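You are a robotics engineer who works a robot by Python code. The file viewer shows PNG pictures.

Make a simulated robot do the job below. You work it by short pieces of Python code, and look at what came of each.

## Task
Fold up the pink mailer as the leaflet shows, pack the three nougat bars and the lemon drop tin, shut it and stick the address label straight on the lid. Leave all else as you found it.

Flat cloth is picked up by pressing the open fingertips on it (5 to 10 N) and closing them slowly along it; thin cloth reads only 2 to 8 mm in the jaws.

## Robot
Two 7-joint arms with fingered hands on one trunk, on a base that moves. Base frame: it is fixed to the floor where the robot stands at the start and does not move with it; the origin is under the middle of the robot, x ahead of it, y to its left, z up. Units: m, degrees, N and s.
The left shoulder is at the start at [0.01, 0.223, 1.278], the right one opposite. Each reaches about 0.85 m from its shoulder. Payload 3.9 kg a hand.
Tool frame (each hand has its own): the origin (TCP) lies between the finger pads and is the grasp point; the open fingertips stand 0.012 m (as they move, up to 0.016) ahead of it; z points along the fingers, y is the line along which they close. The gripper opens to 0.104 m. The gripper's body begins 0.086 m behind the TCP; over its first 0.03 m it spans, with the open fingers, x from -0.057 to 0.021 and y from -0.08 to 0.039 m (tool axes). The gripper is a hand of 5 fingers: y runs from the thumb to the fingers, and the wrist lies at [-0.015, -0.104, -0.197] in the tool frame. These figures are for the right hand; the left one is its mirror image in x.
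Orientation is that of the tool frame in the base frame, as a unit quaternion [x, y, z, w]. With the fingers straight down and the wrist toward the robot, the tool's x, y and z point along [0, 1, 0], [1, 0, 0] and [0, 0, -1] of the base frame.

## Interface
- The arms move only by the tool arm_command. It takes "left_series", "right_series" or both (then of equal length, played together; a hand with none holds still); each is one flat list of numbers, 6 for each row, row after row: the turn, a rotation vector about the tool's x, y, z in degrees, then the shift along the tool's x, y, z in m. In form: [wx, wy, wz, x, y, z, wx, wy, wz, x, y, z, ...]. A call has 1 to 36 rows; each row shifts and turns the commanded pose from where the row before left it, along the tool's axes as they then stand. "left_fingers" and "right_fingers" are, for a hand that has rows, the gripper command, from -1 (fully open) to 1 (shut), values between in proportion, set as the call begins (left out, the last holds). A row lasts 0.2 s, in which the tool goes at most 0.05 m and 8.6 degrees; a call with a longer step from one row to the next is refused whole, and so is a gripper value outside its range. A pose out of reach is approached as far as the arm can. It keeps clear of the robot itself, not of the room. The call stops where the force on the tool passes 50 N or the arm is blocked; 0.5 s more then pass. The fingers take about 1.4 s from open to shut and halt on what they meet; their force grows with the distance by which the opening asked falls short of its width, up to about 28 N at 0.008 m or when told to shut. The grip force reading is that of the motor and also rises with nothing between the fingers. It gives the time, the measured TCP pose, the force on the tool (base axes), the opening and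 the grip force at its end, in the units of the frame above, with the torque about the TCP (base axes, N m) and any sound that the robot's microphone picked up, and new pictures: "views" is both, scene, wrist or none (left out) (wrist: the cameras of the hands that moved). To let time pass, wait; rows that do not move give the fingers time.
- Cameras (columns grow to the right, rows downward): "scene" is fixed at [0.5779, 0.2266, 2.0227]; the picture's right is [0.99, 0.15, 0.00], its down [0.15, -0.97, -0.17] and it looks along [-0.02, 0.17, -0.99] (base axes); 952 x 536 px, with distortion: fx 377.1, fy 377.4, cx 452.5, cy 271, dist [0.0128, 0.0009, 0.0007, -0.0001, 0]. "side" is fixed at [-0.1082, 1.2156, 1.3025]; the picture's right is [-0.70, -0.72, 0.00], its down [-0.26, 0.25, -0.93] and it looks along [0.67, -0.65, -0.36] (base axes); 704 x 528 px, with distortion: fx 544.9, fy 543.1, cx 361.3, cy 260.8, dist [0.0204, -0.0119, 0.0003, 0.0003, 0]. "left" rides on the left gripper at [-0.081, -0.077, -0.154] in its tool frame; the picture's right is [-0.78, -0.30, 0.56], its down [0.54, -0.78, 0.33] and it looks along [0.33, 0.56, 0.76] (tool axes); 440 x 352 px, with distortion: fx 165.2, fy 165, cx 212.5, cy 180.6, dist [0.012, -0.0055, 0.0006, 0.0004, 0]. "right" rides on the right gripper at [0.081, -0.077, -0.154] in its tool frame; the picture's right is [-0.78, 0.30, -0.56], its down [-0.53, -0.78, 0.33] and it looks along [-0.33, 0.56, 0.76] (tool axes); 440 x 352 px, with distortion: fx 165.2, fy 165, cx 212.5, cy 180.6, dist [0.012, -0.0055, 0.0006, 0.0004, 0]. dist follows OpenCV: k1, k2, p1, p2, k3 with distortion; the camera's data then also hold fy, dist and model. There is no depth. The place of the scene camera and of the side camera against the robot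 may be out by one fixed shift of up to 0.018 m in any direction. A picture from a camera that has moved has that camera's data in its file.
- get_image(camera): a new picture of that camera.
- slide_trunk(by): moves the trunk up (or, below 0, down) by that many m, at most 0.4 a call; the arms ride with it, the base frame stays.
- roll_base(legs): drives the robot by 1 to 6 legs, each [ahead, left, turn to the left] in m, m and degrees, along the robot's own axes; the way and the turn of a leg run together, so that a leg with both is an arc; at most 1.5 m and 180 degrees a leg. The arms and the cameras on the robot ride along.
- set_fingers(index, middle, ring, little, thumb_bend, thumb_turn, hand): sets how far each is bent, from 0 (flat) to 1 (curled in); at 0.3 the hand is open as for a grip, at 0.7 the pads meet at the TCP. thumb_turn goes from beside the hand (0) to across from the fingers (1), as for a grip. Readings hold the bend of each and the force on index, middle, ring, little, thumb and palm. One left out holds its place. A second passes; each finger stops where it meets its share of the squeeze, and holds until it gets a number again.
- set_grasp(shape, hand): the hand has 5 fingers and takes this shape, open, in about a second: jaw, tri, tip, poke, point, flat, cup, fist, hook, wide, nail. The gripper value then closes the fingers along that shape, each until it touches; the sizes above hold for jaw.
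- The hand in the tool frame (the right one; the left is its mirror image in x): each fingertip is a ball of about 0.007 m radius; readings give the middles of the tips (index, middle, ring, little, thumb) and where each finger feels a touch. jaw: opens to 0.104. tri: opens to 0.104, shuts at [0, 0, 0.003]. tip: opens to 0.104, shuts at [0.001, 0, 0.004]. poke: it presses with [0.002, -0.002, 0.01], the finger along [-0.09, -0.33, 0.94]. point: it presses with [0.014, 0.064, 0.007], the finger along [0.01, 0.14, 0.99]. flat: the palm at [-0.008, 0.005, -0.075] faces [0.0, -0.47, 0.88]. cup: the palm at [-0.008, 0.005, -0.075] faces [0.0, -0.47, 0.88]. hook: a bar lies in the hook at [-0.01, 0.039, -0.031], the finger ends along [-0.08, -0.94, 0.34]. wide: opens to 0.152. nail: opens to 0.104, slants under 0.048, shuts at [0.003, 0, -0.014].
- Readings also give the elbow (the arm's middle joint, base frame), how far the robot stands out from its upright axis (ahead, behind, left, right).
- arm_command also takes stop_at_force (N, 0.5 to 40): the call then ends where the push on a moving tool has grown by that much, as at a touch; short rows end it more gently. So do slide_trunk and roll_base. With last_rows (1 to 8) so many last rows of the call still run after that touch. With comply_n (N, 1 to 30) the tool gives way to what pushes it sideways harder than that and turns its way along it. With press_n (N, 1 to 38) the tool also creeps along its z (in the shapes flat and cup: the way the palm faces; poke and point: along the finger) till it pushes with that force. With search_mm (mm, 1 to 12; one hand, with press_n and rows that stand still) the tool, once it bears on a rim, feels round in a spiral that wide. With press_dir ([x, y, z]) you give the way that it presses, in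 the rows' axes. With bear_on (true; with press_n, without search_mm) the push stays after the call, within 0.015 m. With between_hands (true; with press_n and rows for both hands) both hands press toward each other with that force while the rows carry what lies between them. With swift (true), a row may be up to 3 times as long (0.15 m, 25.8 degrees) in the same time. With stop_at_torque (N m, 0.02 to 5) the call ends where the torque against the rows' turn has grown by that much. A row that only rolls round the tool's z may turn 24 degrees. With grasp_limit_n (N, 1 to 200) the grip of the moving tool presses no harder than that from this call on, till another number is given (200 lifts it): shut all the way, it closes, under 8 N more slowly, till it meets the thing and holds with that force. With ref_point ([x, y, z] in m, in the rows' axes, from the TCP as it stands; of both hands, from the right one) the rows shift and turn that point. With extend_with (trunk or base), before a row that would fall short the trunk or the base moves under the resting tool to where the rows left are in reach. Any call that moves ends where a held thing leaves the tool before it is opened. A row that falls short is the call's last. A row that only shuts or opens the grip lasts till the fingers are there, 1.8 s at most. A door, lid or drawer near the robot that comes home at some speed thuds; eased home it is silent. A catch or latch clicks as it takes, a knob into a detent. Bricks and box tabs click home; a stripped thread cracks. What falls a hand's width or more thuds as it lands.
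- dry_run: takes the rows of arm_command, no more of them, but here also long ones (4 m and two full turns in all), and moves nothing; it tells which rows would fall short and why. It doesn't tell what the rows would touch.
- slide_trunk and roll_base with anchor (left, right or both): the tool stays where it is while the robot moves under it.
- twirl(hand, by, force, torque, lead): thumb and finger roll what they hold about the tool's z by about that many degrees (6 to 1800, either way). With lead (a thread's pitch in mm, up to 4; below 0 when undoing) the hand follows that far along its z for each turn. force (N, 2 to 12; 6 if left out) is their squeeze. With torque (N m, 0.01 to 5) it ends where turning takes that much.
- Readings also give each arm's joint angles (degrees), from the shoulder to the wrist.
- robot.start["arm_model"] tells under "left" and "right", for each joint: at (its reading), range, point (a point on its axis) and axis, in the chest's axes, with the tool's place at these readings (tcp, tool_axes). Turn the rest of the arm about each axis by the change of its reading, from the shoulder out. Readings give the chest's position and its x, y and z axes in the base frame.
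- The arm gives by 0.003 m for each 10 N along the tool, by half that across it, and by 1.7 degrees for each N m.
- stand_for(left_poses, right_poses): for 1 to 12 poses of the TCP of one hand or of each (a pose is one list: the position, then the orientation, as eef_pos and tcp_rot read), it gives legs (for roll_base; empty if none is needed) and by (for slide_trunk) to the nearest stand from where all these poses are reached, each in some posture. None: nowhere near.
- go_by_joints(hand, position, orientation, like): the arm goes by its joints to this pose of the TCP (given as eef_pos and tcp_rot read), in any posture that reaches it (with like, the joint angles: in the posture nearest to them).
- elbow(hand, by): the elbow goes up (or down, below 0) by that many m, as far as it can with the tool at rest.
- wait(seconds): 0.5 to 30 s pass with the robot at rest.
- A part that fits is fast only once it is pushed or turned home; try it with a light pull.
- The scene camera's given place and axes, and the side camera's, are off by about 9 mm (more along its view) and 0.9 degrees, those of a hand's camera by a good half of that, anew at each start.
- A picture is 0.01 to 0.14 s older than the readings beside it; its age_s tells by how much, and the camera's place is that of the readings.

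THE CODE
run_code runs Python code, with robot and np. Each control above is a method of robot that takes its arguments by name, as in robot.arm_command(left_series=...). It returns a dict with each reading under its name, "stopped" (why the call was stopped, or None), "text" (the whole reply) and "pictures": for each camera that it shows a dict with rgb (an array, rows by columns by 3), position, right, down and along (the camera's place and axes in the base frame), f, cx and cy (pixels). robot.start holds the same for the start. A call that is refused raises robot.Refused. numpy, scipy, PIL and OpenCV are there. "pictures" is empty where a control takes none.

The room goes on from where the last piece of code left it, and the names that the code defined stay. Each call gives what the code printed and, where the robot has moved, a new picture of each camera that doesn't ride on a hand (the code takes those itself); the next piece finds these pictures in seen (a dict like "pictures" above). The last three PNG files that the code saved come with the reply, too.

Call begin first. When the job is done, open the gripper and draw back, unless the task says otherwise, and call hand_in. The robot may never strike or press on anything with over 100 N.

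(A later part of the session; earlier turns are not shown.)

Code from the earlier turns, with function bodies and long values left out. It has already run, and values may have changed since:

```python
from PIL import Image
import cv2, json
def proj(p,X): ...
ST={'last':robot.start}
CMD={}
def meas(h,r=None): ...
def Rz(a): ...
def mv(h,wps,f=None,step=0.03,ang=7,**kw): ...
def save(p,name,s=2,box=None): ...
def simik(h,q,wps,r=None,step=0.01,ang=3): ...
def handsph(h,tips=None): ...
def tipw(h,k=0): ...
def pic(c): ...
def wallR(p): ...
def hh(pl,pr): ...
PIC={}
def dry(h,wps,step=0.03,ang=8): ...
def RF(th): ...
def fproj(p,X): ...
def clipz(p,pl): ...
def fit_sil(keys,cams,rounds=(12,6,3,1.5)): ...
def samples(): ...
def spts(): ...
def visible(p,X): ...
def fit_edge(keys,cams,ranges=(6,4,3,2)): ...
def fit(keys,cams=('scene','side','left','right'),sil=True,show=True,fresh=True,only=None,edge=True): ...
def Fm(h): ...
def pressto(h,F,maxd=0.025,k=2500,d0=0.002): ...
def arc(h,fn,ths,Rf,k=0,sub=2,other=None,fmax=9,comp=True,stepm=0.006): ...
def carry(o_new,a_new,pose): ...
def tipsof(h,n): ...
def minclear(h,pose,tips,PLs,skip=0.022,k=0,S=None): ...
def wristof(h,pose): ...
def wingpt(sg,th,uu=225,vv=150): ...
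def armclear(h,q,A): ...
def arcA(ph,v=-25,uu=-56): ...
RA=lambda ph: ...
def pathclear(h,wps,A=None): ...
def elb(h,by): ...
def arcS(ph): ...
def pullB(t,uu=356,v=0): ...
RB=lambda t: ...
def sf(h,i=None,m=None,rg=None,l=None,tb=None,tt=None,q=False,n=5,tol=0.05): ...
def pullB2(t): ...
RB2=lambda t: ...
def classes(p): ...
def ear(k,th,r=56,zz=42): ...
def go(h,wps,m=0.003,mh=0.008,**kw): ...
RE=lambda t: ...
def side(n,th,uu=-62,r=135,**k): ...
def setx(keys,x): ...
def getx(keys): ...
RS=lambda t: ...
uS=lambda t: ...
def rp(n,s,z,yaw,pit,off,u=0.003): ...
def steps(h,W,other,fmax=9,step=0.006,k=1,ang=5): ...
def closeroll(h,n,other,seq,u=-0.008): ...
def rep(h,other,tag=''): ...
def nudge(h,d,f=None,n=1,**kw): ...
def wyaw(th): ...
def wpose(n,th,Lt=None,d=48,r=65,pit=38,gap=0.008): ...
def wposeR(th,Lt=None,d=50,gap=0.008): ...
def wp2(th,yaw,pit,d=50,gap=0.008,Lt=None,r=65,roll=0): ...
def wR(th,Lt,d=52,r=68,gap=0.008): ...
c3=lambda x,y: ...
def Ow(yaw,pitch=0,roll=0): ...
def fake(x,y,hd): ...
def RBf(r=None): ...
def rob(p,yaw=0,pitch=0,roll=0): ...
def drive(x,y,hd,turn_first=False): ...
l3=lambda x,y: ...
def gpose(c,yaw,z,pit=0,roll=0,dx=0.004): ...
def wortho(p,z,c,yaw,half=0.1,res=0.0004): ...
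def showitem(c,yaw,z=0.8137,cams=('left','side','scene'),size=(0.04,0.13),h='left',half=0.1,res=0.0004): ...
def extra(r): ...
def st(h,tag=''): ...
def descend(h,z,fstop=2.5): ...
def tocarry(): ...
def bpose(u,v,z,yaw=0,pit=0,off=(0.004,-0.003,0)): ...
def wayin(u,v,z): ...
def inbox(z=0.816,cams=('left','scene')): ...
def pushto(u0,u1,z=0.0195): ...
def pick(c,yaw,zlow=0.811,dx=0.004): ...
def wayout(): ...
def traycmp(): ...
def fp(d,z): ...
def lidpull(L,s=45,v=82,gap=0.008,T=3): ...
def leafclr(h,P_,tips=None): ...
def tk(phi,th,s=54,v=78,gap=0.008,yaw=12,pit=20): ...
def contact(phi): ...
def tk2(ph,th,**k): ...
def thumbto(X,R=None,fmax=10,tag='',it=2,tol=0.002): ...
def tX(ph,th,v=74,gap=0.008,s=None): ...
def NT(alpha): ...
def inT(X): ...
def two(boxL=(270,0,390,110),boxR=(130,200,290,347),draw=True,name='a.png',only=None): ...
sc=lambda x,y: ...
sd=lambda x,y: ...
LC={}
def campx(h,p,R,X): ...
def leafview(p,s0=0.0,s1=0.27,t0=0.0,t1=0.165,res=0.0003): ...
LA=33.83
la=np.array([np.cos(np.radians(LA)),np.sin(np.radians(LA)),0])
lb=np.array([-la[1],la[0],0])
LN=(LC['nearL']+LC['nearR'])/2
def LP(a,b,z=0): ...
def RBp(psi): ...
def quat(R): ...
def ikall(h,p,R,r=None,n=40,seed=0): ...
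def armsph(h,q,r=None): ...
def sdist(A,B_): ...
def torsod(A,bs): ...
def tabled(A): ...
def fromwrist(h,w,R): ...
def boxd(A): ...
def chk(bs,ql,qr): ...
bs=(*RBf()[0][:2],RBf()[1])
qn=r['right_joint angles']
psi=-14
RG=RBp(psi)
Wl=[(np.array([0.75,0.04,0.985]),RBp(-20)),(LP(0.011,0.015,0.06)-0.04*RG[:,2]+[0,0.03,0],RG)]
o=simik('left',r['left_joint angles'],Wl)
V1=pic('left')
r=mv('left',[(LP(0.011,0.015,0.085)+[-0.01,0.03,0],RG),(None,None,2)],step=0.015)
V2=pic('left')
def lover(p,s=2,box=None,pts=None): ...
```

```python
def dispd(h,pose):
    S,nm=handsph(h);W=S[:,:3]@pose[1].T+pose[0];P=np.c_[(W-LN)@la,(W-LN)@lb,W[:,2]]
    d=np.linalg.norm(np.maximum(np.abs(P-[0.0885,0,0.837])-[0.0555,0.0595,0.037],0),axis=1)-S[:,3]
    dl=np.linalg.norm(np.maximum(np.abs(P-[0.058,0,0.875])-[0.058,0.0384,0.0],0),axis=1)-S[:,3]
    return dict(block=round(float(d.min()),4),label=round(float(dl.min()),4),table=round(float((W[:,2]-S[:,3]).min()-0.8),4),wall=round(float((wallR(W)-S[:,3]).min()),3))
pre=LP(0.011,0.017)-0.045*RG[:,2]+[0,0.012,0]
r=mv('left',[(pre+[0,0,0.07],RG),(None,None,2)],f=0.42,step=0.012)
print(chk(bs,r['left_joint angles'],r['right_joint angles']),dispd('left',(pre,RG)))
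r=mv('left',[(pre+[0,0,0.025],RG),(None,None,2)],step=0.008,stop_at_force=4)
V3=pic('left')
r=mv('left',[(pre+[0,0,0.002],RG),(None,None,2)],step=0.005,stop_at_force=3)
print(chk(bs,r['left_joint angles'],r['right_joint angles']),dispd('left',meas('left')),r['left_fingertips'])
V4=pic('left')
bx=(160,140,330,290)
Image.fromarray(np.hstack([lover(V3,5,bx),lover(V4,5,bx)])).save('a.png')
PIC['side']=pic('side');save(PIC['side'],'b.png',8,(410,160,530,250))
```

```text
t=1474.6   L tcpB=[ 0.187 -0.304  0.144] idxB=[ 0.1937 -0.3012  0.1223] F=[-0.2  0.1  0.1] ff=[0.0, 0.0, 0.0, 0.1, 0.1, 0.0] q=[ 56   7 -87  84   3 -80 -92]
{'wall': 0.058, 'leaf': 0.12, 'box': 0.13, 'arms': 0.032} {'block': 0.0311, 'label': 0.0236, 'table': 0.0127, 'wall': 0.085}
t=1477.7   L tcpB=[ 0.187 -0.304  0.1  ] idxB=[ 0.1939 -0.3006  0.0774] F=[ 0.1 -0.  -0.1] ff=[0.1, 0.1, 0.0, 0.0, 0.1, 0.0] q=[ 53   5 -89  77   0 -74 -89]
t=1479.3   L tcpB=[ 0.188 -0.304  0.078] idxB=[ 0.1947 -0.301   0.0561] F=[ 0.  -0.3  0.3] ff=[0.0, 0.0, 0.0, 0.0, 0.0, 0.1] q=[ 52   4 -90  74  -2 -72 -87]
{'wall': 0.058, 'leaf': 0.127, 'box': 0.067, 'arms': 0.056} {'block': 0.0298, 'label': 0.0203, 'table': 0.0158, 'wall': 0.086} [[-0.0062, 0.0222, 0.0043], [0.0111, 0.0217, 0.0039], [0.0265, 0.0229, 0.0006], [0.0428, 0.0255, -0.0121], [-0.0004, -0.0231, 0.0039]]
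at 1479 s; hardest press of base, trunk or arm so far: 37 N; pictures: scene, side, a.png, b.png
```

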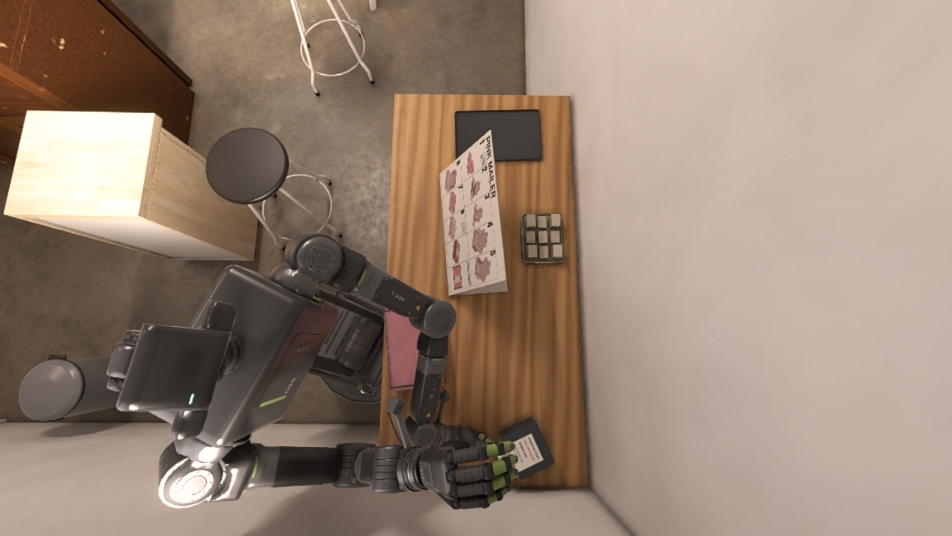

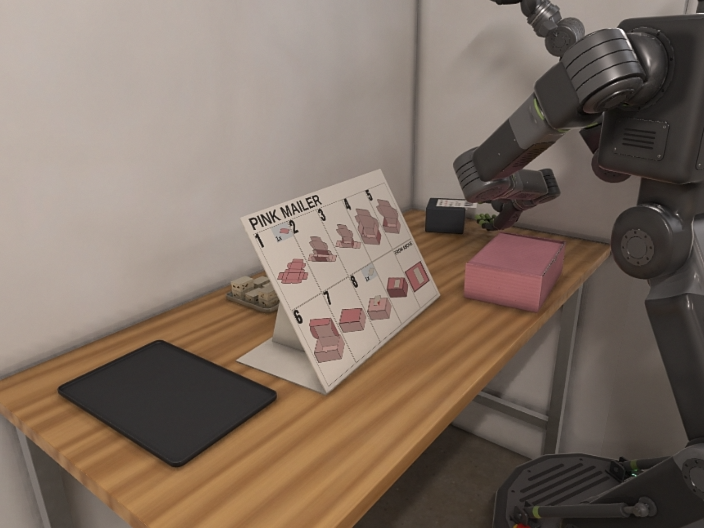

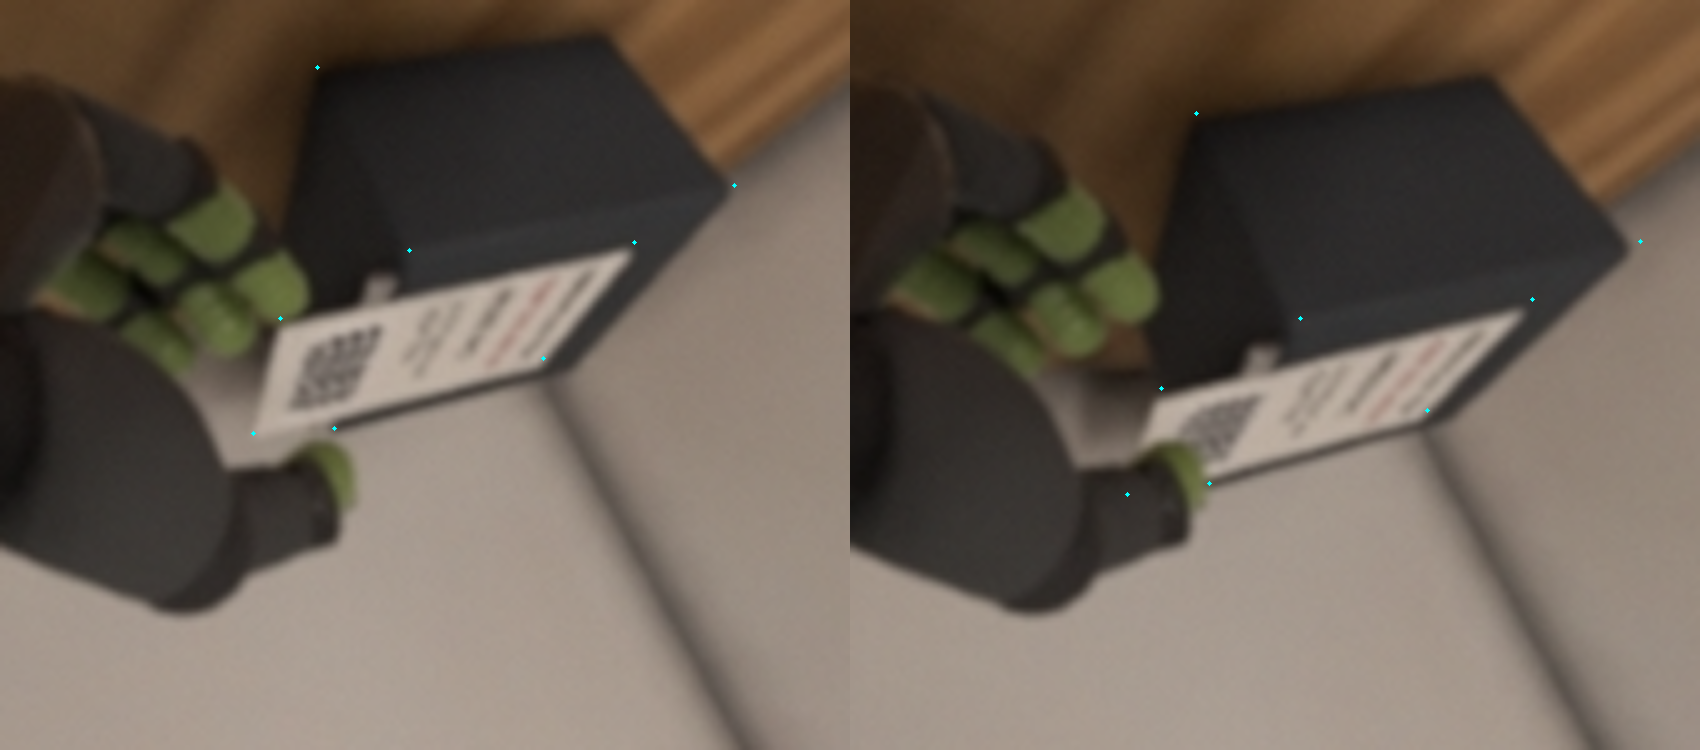

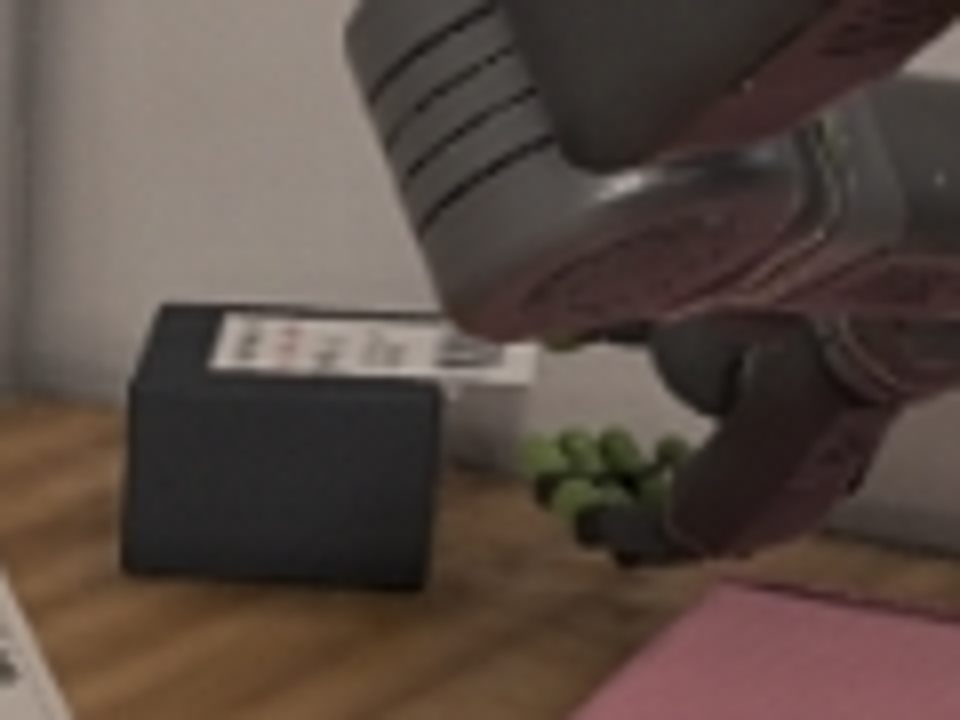

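```python
from scipy.optimize import least_squares
LM={'nearL':(0,0.0384,0),'nearR':(0,-0.0384,0),'farL':(0.116,0.0384,0),'farR':(0.116,-0.0384,0)}
cv=lambda x,y:(160+(x+0.5)/5-0.5,140+(y+0.5)/5-0.5)
obs=[(V3,'nearL',cv(281,325)),(V3,'farL',cv(632,250)),(V3,'farR',cv(545,362)),(V3,'nearR',cv(251,434)),(V4,'nearL',cv(303,399)),(V4,'farL',cv(674,308)),(V4,'farR',cv(571,415))]
def resid(x):
    out=[]
    for p,k,uv in obs:
        X=LN+x[:3]+Rz(LA+x[3])@np.array(LM[k]);out+=list(proj(p,X)[0]-uv)
    return np.r_[out,x[:3]/0.008,x[3]/1.5]
s=least_squares(resid,np.zeros(4),x_scale=[0.001,0.001,0.001,1]);print(s.x.round(4),s.fun.round(1), 'a',s.x[:3]@la,'b',s.x[:3]@lb)
# own fingertips in the picture as a check of the camera
tp=[tipw('left',k) for k in range(5)]
Image.fromarray(lover(V4,6,(160,150,330,280),tp+[LN+s.x[:3]+Rz(LA+s.x[3])@np.array(v) for v in LM.values()]+[LN+s.x[:3]+Rz(LA+s.x[3])@np.array([a,0.0384,0]) for a in (0.02,0.025,0.03,0.035)])).save('a.png')
```

```text
[ 0.0012 -0.0029  0.0003  0.1548] [-0.7  0.6 -0.4 -0.3 -1.2  0.1 -0.   0.7  1.  -0.3  0.6 -0.5  0.5 -0.3  0.1 -0.4  0.   0.1] a -0.0006694237782670264 b -0.0030837703630806996
at 1479 s; hardest press of base, trunk or arm so far: 37 N; pictures: a.png
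```

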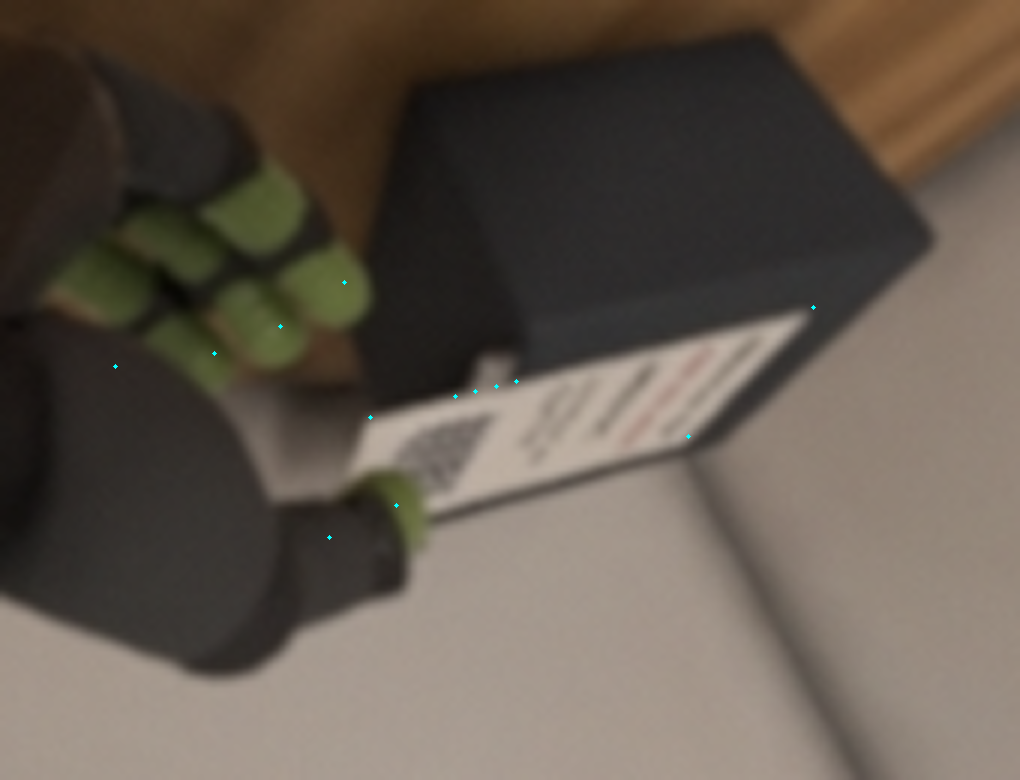

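```python
LN=LN+s.x[:3];LA+=s.x[3];la=np.array([np.cos(np.radians(LA)),np.sin(np.radians(LA)),0]);lb=np.array([-la[1],la[0],0])
psi=-9;RG=RBp(psi);pG=LP(0.0108,0.012,0.0)
Wl=[(pG-0.025*la+0.004*lb,RG),(pG,RG)]
o=simik('left',ST['last']['left_joint angles'],Wl)
for q,pts,e in o[::3]+o[-1:]: print(q.round(),round(e,4),chk(bs,q,qn))
print(dispd('left',Wl[0]),dispd('left',Wl[1]),dry('left',Wl))
r=mv('left',Wl[:1],step=0.005,stop_at_force=2.5)
r=mv('left',Wl[1:]+[(None,None,3)],step=0.004,stop_at_force=2.0)
def inL(X): return (np.array([(X-LN)@la,(X-LN)@lb,X[2]-LN[2]])*1000).round(1)
print(inL(meas('left')[0]),[inL(tipw('left',k)) for k in (0,1,2,4)])
V5=pic('left');PIC['side']=pic('side')
Image.fromarray(lover(V5,6,(160,150,330,280),[LP(*v) for v in LM.values()])).save('a.png');save(PIC['side'],'b.png',8,(410,160,530,250))
```

```text
[ 52.   2. -89.  70.  -2. -71. -87.] 0.0 {'wall': 0.058, 'leaf': 0.137, 'box': 0.072, 'arms': 0.055}
[ 53.  -5. -88.  58.  -1. -69. -87.] 0.0 {'wall': 0.043, 'leaf': 0.174, 'box': 0.088, 'arms': 0.055}
[ 54.  -7. -87.  52.   0. -66. -88.] 0.0 {'wall': 0.039, 'leaf': 0.184, 'box': 0.093, 'arms': 0.072}
[ 54.  -7. -87.  52.   1. -65. -88.] 0.0 {'wall': 0.041, 'leaf': 0.183, 'box': 0.093, 'arms': 0.078}
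{'block': 0.0328, 'label': 0.0159, 'table': 0.0131, 'wall': 0.039} {'block': 0.0078, 'label': 0.0144, 'table': 0.0131, 'wall': 0.047} every row is in reach {'armwall': 0.083, 'armleaf': 0.168, 'armtable': 0.135, 'handwall': 0.039, 'handleaf': 0.316} q=[ 54.  -7. -87.  52.   1. -65. -88.]
t=1481.9   L tcpB=[ 0.199 -0.35   0.076] idxB=[ 0.2058 -0.3466  0.0536] F=[ 0.5  0.4 -0.3] ff=[0.0, 0.0, 0.0, 0.1, 0.0, 0.0] q=[ 53  -8 -88  54  -1 -68 -87]
t=1484.0   L tcpB=[ 0.225 -0.347  0.075] idxB=[ 0.2314 -0.3434  0.0532] F=[-0.   0.1 -0.1] ff=[0.0, 0.0, 0.0, 0.0, 0.1, 0.0] q=[ 54  -6 -87  52   0 -64 -88]
[11.4 10.7  0.1] [array([ 18.8,  12.2, -22.1]), array([  6.7,  -0.1, -21.6]), array([ -6.3,  -9. , -22.8]), array([14.4,  8.4, 23.2])]
at 1484 s; hardest press of base, trunk or arm so far: 37 N; pictures: scene, side, a.png, b.png
```

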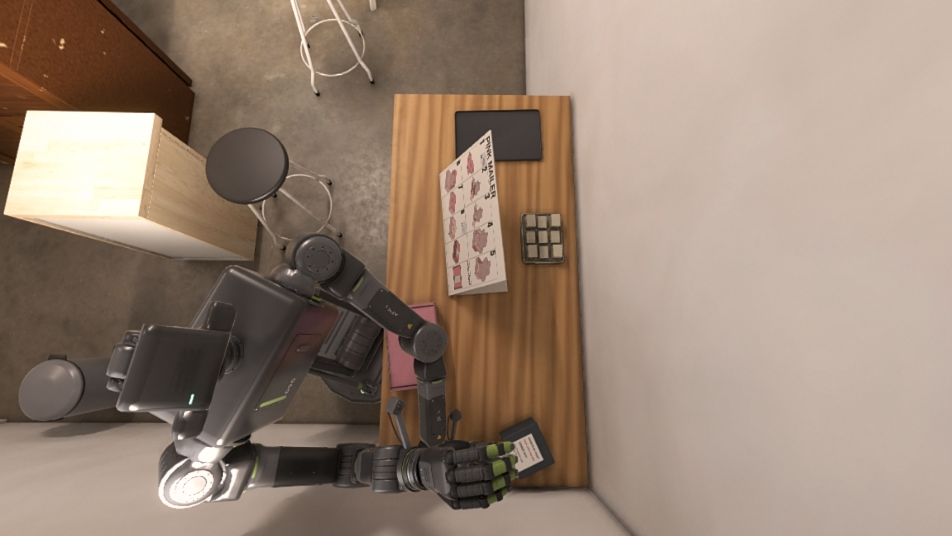

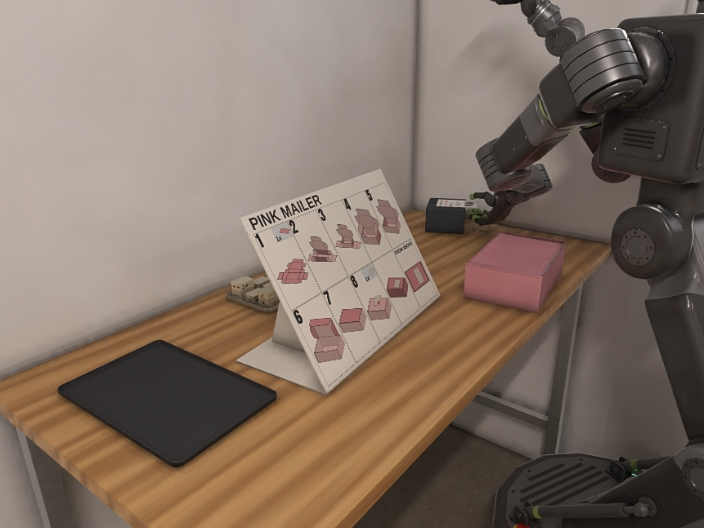

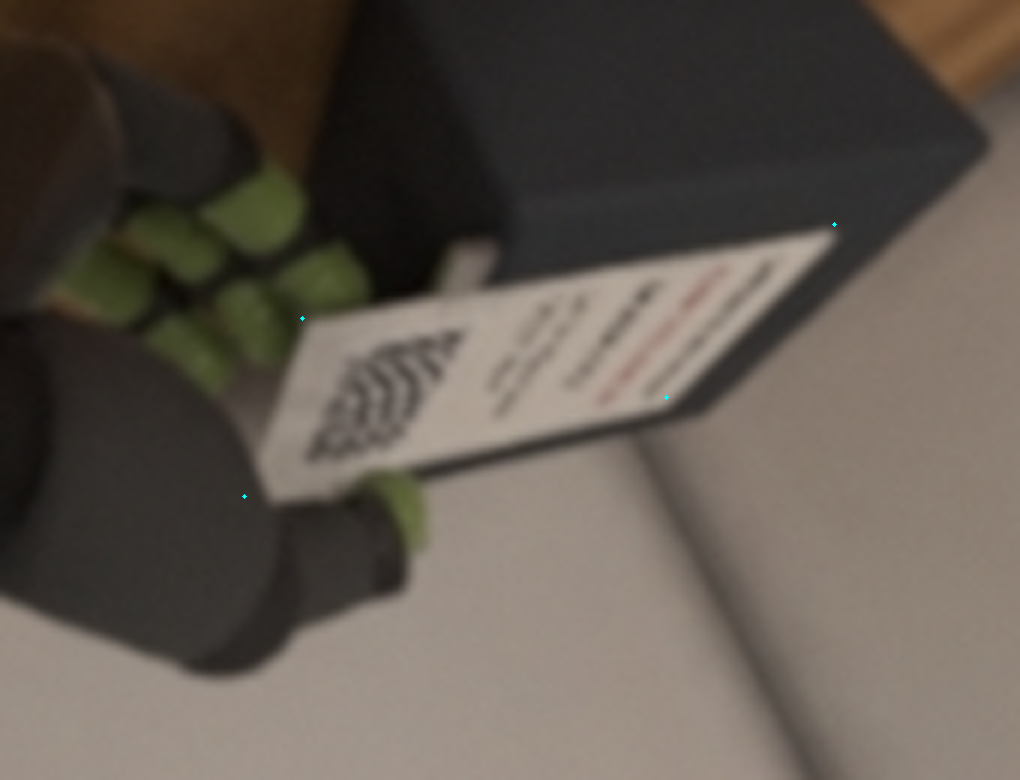

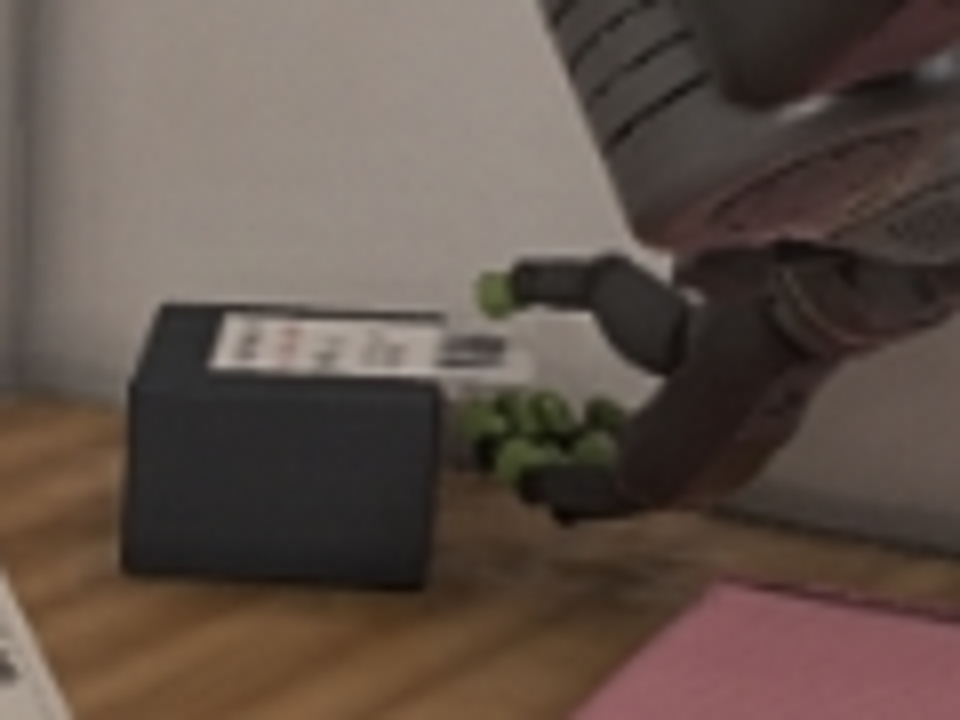

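```python
for g in (0.7,0.88,1.0):
    r=mv('left',[(None,None,4)],f=g,grasp_limit_n=7,quiet=True)
    print(g,r['left_finger_gap'],r['left_finger forces'],Fm('left').round(1),[inL(tipw('left',k)) for k in (0,1,2,4)],r['stopped'],extra(r))
r=mv('left',[(None,None,4)],quiet=True);print(r['left_finger_gap'],r['left_finger forces'],Fm('left').round(1),r['left_moment'],[inL(tipw('left',k)) for k in (0,1,2,4)])
V6=pic('left');PIC['side']=pic('side')
Image.fromarray(lover(V6,6,(160,150,330,280),[LP(*v) for v in LM.values()])).save('a.png');save(PIC['side'],'b.png',8,(410,160,530,250))
```

```text
0.7 0.0149 [0.0, 0.1, 0.1, 0.0, 0.1, 0.0] [-0.  -0.   0.2] [array([ 18.6,  13.1, -14.5]), array([  6.6,   0.5, -15.1]), array([ -6.7,  -9.5, -15.5]), array([12.5,  8.6, 15.7])] None []
0.88 0.0045 [0.0, 0.0, 0.1, 0.0, 0.0, 0.0] [ 0.1 -0.2  0.1] [array([ 17.8,  12.4, -10. ]), array([  7. ,  -0.1, -10.8]), array([ -7.2,  -8.8, -10.5]), array([13.2,  9.3, 10.7])] None []
1.0 0.0001 [3.7, 1.1, 0.6, 0.0, 4.4, 0.1] [-0.2 -0.4  0.3] [array([18.5, 12.5, -4.8]), array([ 6.5, -0.4, -4.1]), array([-8.2, -9. ,  1. ]), array([12.6,  9.2,  7.8])] None []
0.0001 [4.2, 1.0, 0.5, 0.0, 4.3, 0.0] [-1.1 -0.8 -0.1] [-0.01, 0.0, 0.0] [array([16.5, 14. , -3.6]), array([ 5.2,  1.5, -4.1]), array([-9.5, -7.2,  1. ]), array([11.2, 11.1,  7.8])]
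at 1490 s; hardest press of base, trunk or arm so far: 37 N; pictures: scene, side, a.png, b.png
```

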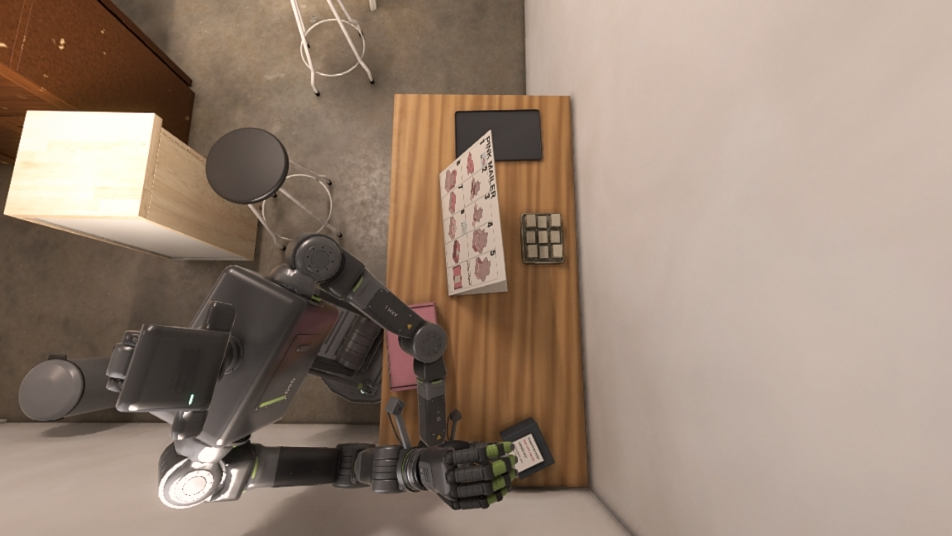

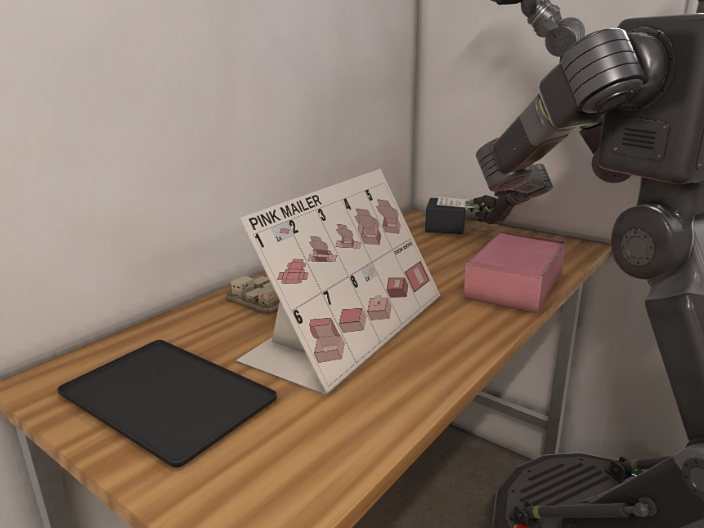

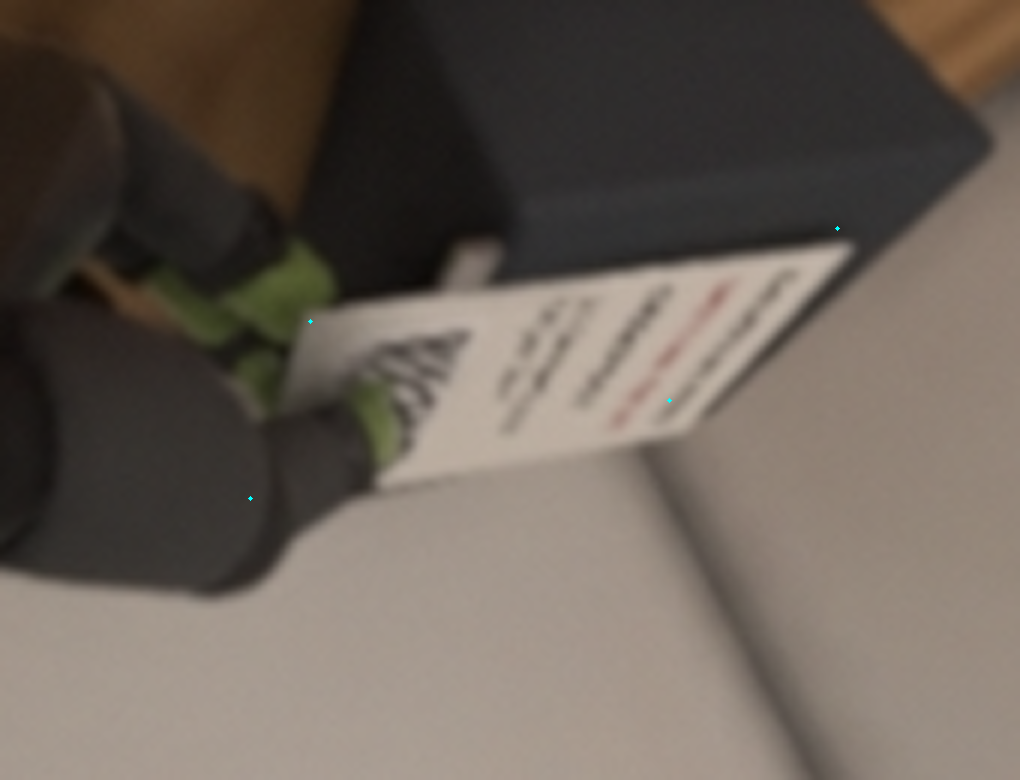

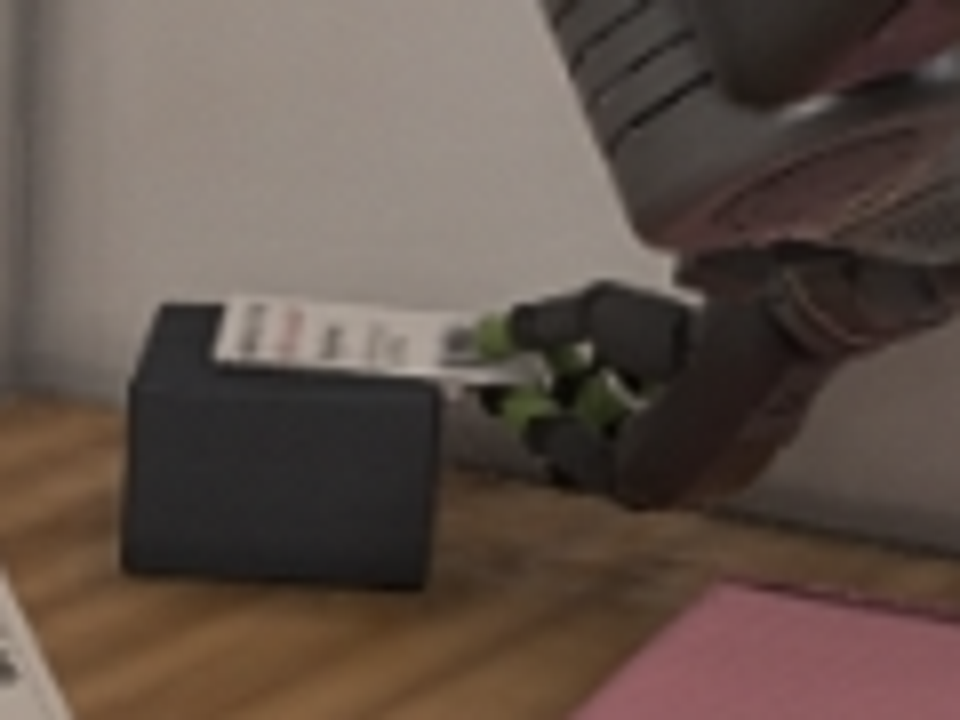

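```python
p,R=CMD['left']
for d in (np.array([0,0,0.004])-0.002*la,np.array([0,0,0.012])-0.004*la,np.array([0,0,0.03])-0.004*la+[0,0.004,0]):
    r=mv('left',[(p+d,R),(None,None,3)],step=0.003,quiet=True)
    print(r['left_finger_gap'],r['left_finger forces'],Fm('left').round(1),inL(meas('left')[0]),r['stopped'],extra(r))
    if r['stopped'] or np.linalg.norm(Fm('left'))>4: break
V7=pic('left');PIC['side']=pic('side')
Image.fromarray(lover(V7,6,(160,140,330,280),[LP(*v) for v in LM.values()])).save('a.png');save(PIC['side'],'b.png',8,(410,160,530,250))
print(r['left_fingertips'])
```

```text
0.0001 [3.7, 0.7, 0.4, 0.0, 3.4, 0.1] [-0.4  0.2 -1.1] [ 8.2 12.3  3.9] None []
0.0001 [7.7, 2.6, 1.4, 0.0, 3.7, 0.0] [ 0.9  2.  -6.5] [ 7.8 11.7 11.2] None []
[[-0.0064, 0.0105, 0.0059], [0.0109, 0.006, 0.0037], [0.0277, -0.0009, -0.0003], [0.0431, 0.002, -0.0113], [-0.0002, -0.0042, 0.0019]]
at 1492 s; hardest press of base, trunk or arm so far: 37 N; pictures: scene, side, a.png, b.png
```

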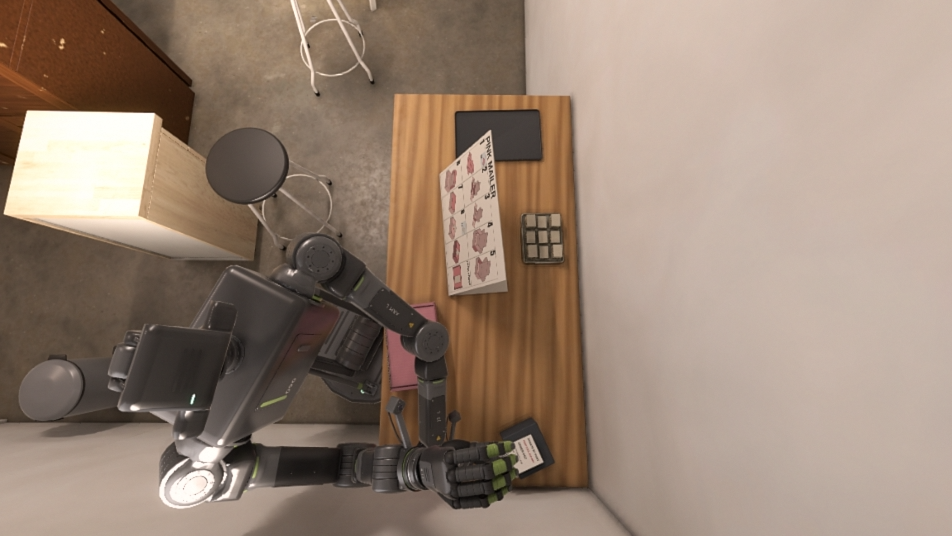

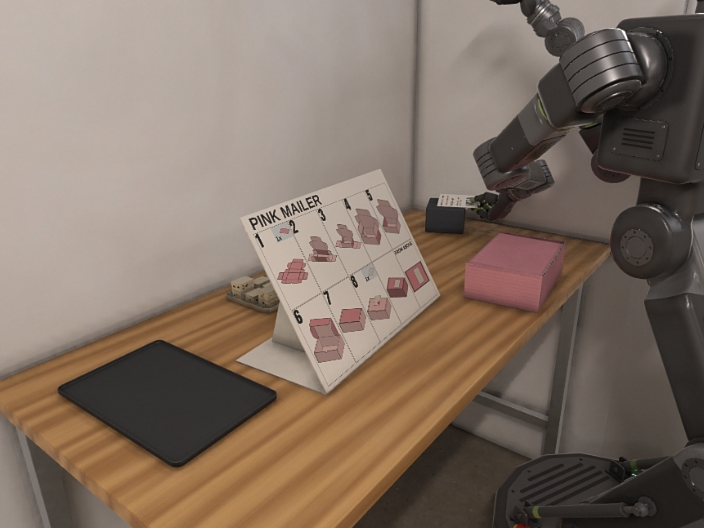

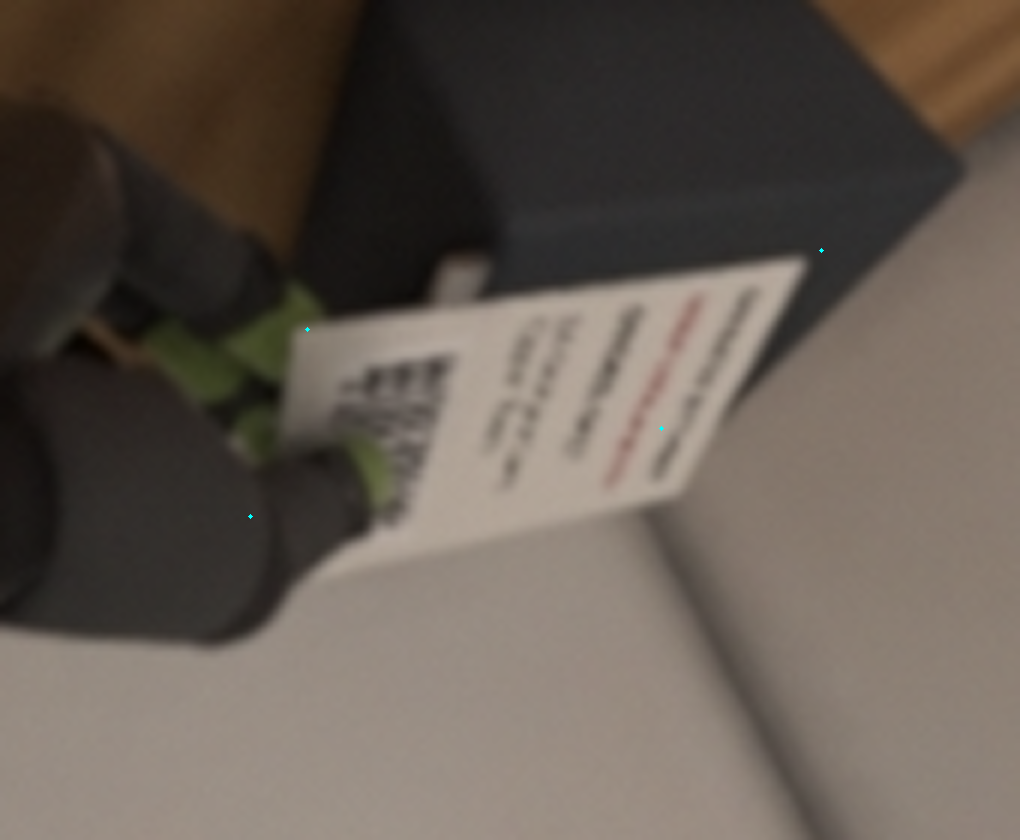

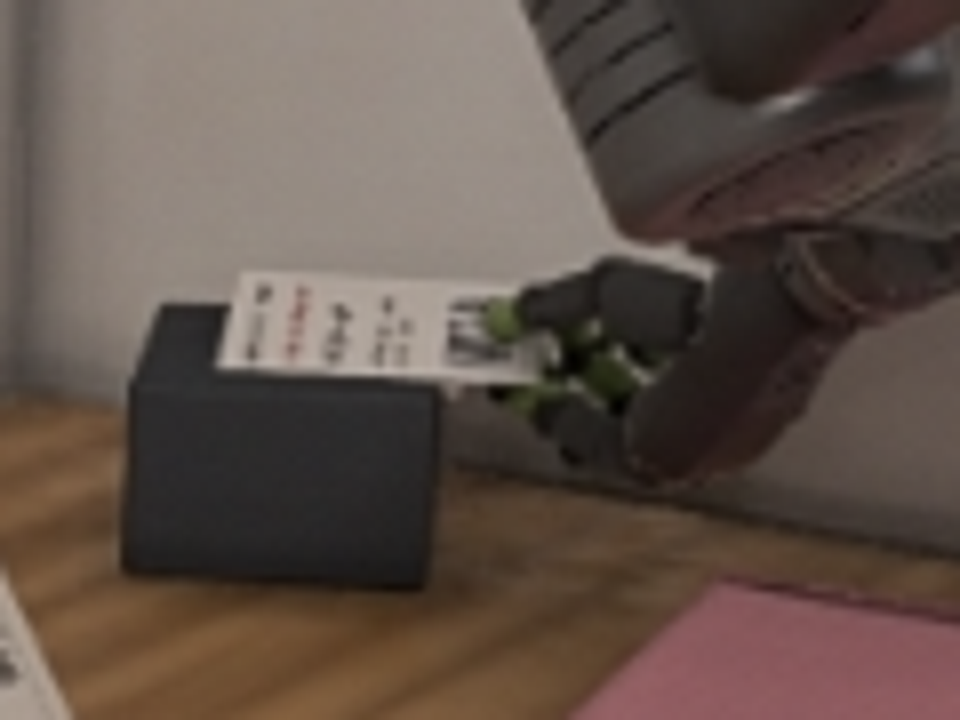

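```python
RL_=np.array([la,lb,[0,0,1]])
def lst(r,tag=''): print(tag,r['left_finger forces'],'F',(RL_@Fm('left')).round(1),'tcp',inL(meas('left')[0]),r['stopped'],extra(r))
r=mv('left',[(p+[0,0,0.001]-0.002*la,R),(None,None,3)],step=0.003,quiet=True);lst(r,'level')
r=mv('left',[(None,None,4)],f=1.0,grasp_limit_n=14,quiet=True);lst(r,'grip')
for d in (0.005,0.008,0.011):
    r=mv('left',[(p+[0,0,0.001]-d*la,R),(None,None,3)],step=0.003,quiet=True);lst(r,d)
    if r['stopped'] or np.linalg.norm(Fm('left'))>7: break
V7=pic('left');PIC['side']=pic('side')
Image.fromarray(lover(V7,6,(160,140,330,280),[LP(*v) for v in LM.values()])).save('a.png');save(PIC['side'],'b.png',8,(410,160,530,250))
print(r['left_fingertips'])
```

```text
level [1.8, 1.1, 1.5, 0.1, 4.9, 0.2] F [-0.  -0.5  0.6] tcp [ 8.  10.4  1.4] None []
grip [4.7, 3.3, 3.3, 0.0, 14.3, 0.0] F [-0.5  0.1  1.8] tcp [ 8.1 10.5  1.4] None []
0.005 [4.5, 3.0, 3.7, 0.0, 14.0, 0.0] F [1.2 0.6 2.6] tcp [ 6.1 11.3  1.5] None []
0.008 [3.8, 2.9, 3.8, 0.0, 13.3, 0.1] F [1.1 0.4 3.1] tcp [ 3.5 10.8  2.3] None []
0.011 [4.6, 2.8, 4.7, 0.0, 14.4, 0.0] F [1.7 0.2 2.9] tcp [ 0.2 11.4  1.2] None []
[[-0.0062, 0.0057, 0.0043], [0.0113, 0.0055, 0.0037], [0.0276, -0.0002, -0.0004], [0.0431, 0.002, -0.0113], [-0.0003, -0.0046, 0.0013]]
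at 1498 s; hardest press of base, trunk or arm so far: 37 N; pictures: scene, side, a.png, b.png
```

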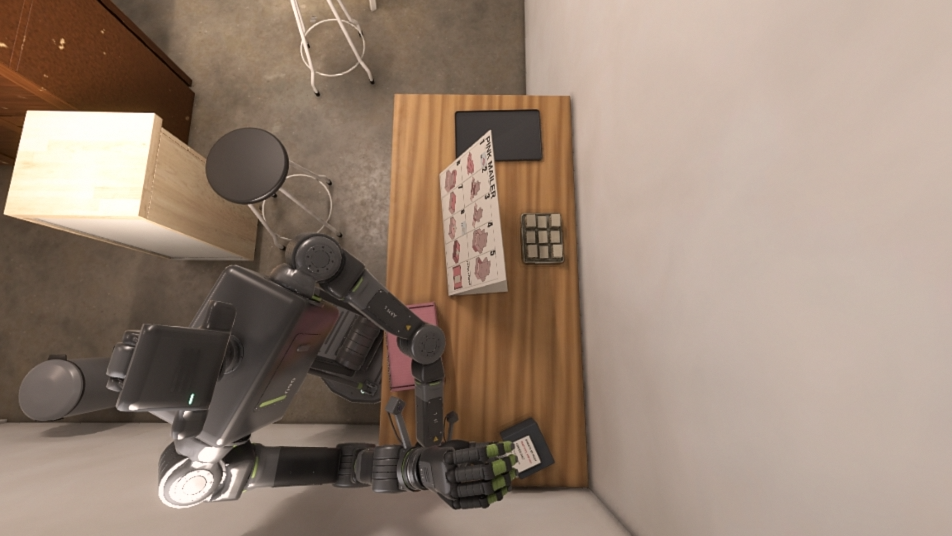

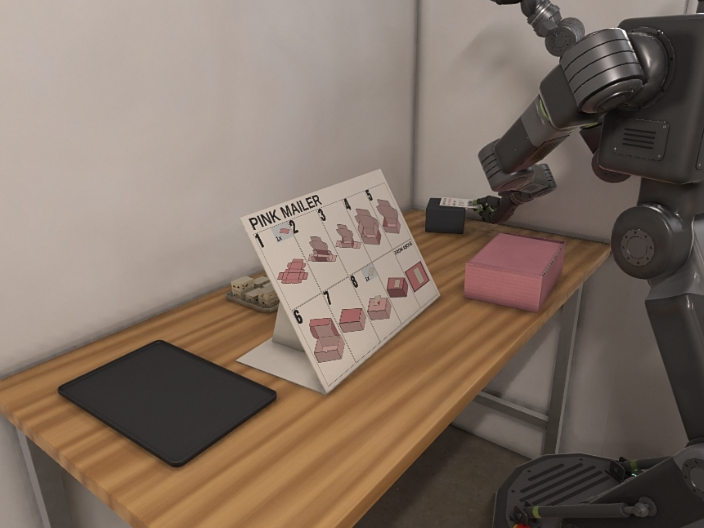

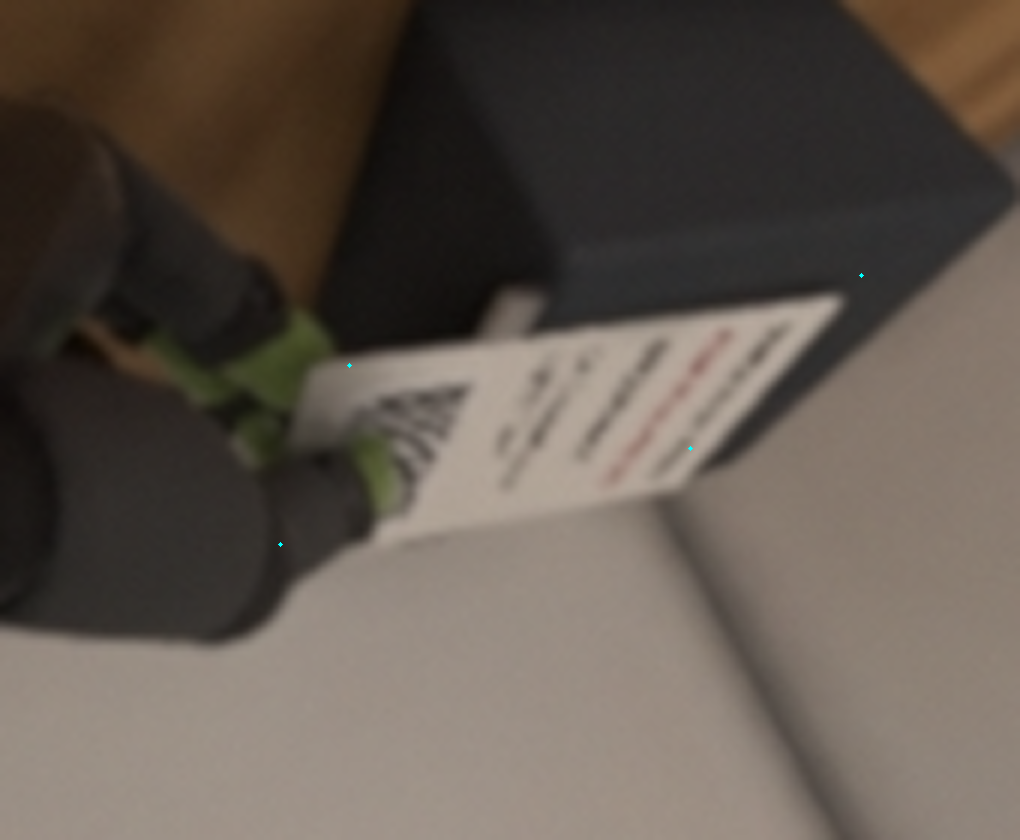

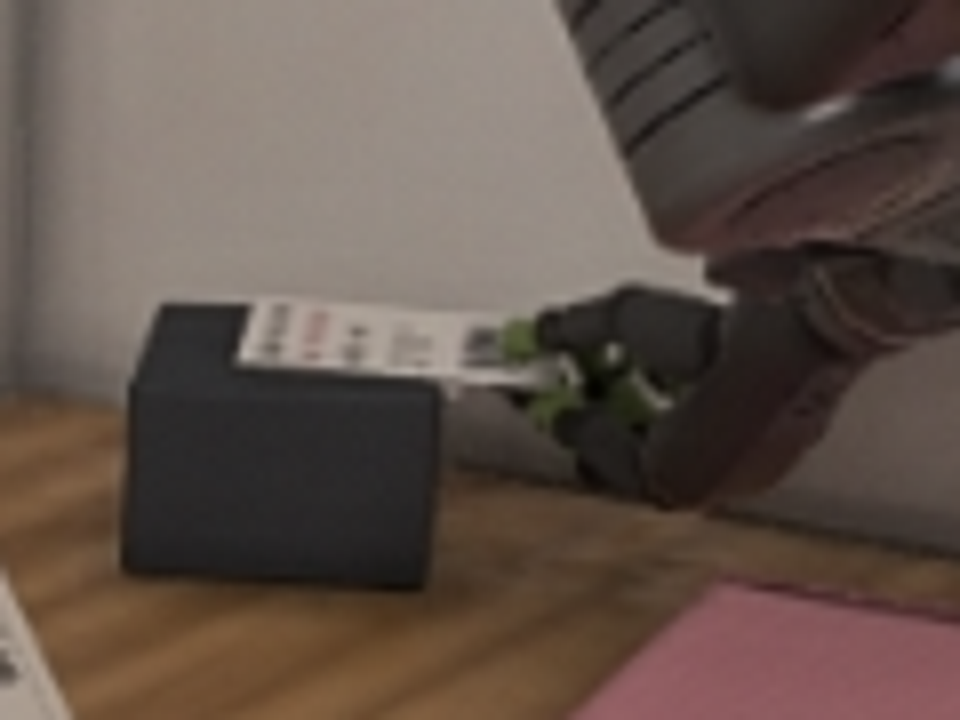

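```python
qn=ST['last']['right_joint angles']
o=simik('left',ST['last']['left_joint angles'],[(p+[0,0,0.003]-0.09*la,R)],step=0.01)
for q,pts,e in o: print(q.round(),round(e,4),chk(bs,q,qn))
for d in (0.016,0.021,0.026,0.031,0.036):
    r=mv('left',[(p+[0,0,0.0035]-d*la,R),(None,None,3)],step=0.004,quiet=True);lst(r,d)
    if r['stopped'] or np.linalg.norm(Fm('left'))>7: break
V7=pic('left');PIC['side']=pic('side')
Image.fromarray(lover(V7,6,(160,140,330,280),[LP(*v) for v in LM.values()])).save('a.png');save(PIC['side'],'b.png',8,(410,160,530,250))
print(r['left_fingertips'],chk(bs,r['left_joint angles'],r['right_joint angles']))
```

```text
[ 53.  -8. -87.  52.  -1. -67. -88.] 0.0 {'wall': 0.032, 'leaf': 0.191, 'box': 0.095, 'arms': 0.062}
[ 53.  -9. -87.  52.  -1. -68. -88.] 0.0 {'wall': 0.028, 'leaf': 0.195, 'box': 0.096, 'arms': 0.054}
[ 53. -10. -88.  52.  -1. -68. -87.] 0.0 {'wall': 0.024, 'leaf': 0.2, 'box': 0.097, 'arms': 0.045}
[ 52. -11. -88.  52.  -1. -69. -87.] 0.0 {'wall': 0.02, 'leaf': 0.204, 'box': 0.098, 'arms': 0.037}
[ 52. -12. -88.  52.  -2. -70. -86.] 0.0 {'wall': 0.016, 'leaf': 0.209, 'box': 0.099, 'arms': 0.029}
[ 52. -13. -88.  52.  -2. -71. -86.] 0.0 {'wall': 0.012, 'leaf': 0.214, 'box': 0.1, 'arms': 0.021}
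[ 51. -14. -88.  52.  -2. -72. -86.] 0.0 {'wall': 0.008, 'leaf': 0.22, 'box': 0.102, 'arms': 0.012}
[ 51. -15. -89.  51.  -2. -73. -85.] 0.0 {'wall': 0.004, 'leaf': 0.225, 'box': 0.103, 'arms': 0.004}
0.016 [7.6, 1.8, 1.7, 0.0, 11.1, 0.1] F [ 0.2  0.2 -0. ] tcp [-5.2 11.3  3.5] None []
0.021 [7.6, 2.2, 0.9, 0.0, 10.8, 0.0] F [-0.1  0.   0. ] tcp [-10.1  10.    2.8] None []
0.026 [7.5, 3.0, 0.1, 0.0, 10.5, 0.0] F [-0.2  0.3  0.1] tcp [-15.2  12.1   3.9] None []
0.031 [7.4, 3.3, 0.1, 0.1, 10.6, 0.1] F [ 0.   0.1 -0. ] tcp [-20.9  11.4   3.7] None []
0.036 [7.4, 3.6, 0.0, 0.1, 10.9, 0.0] F [-0.2 -0.1  0.2] tcp [-25.7  10.7   3.1] None []
[[-0.0062, 0.0057, 0.0043], [0.011, 0.005, 0.0027], [0.0266, 0.0028, 0.0001], [0.0431, 0.002, -0.0113], [-0.0003, -0.0046, 0.0013]] {'wall': 0.024, 'leaf': 0.199, 'box': 0.097, 'arms': 0.048}
at 1504 s; hardest press of base, trunk or arm so far: 37 N; pictures: scene, side, a.png, b.png
```

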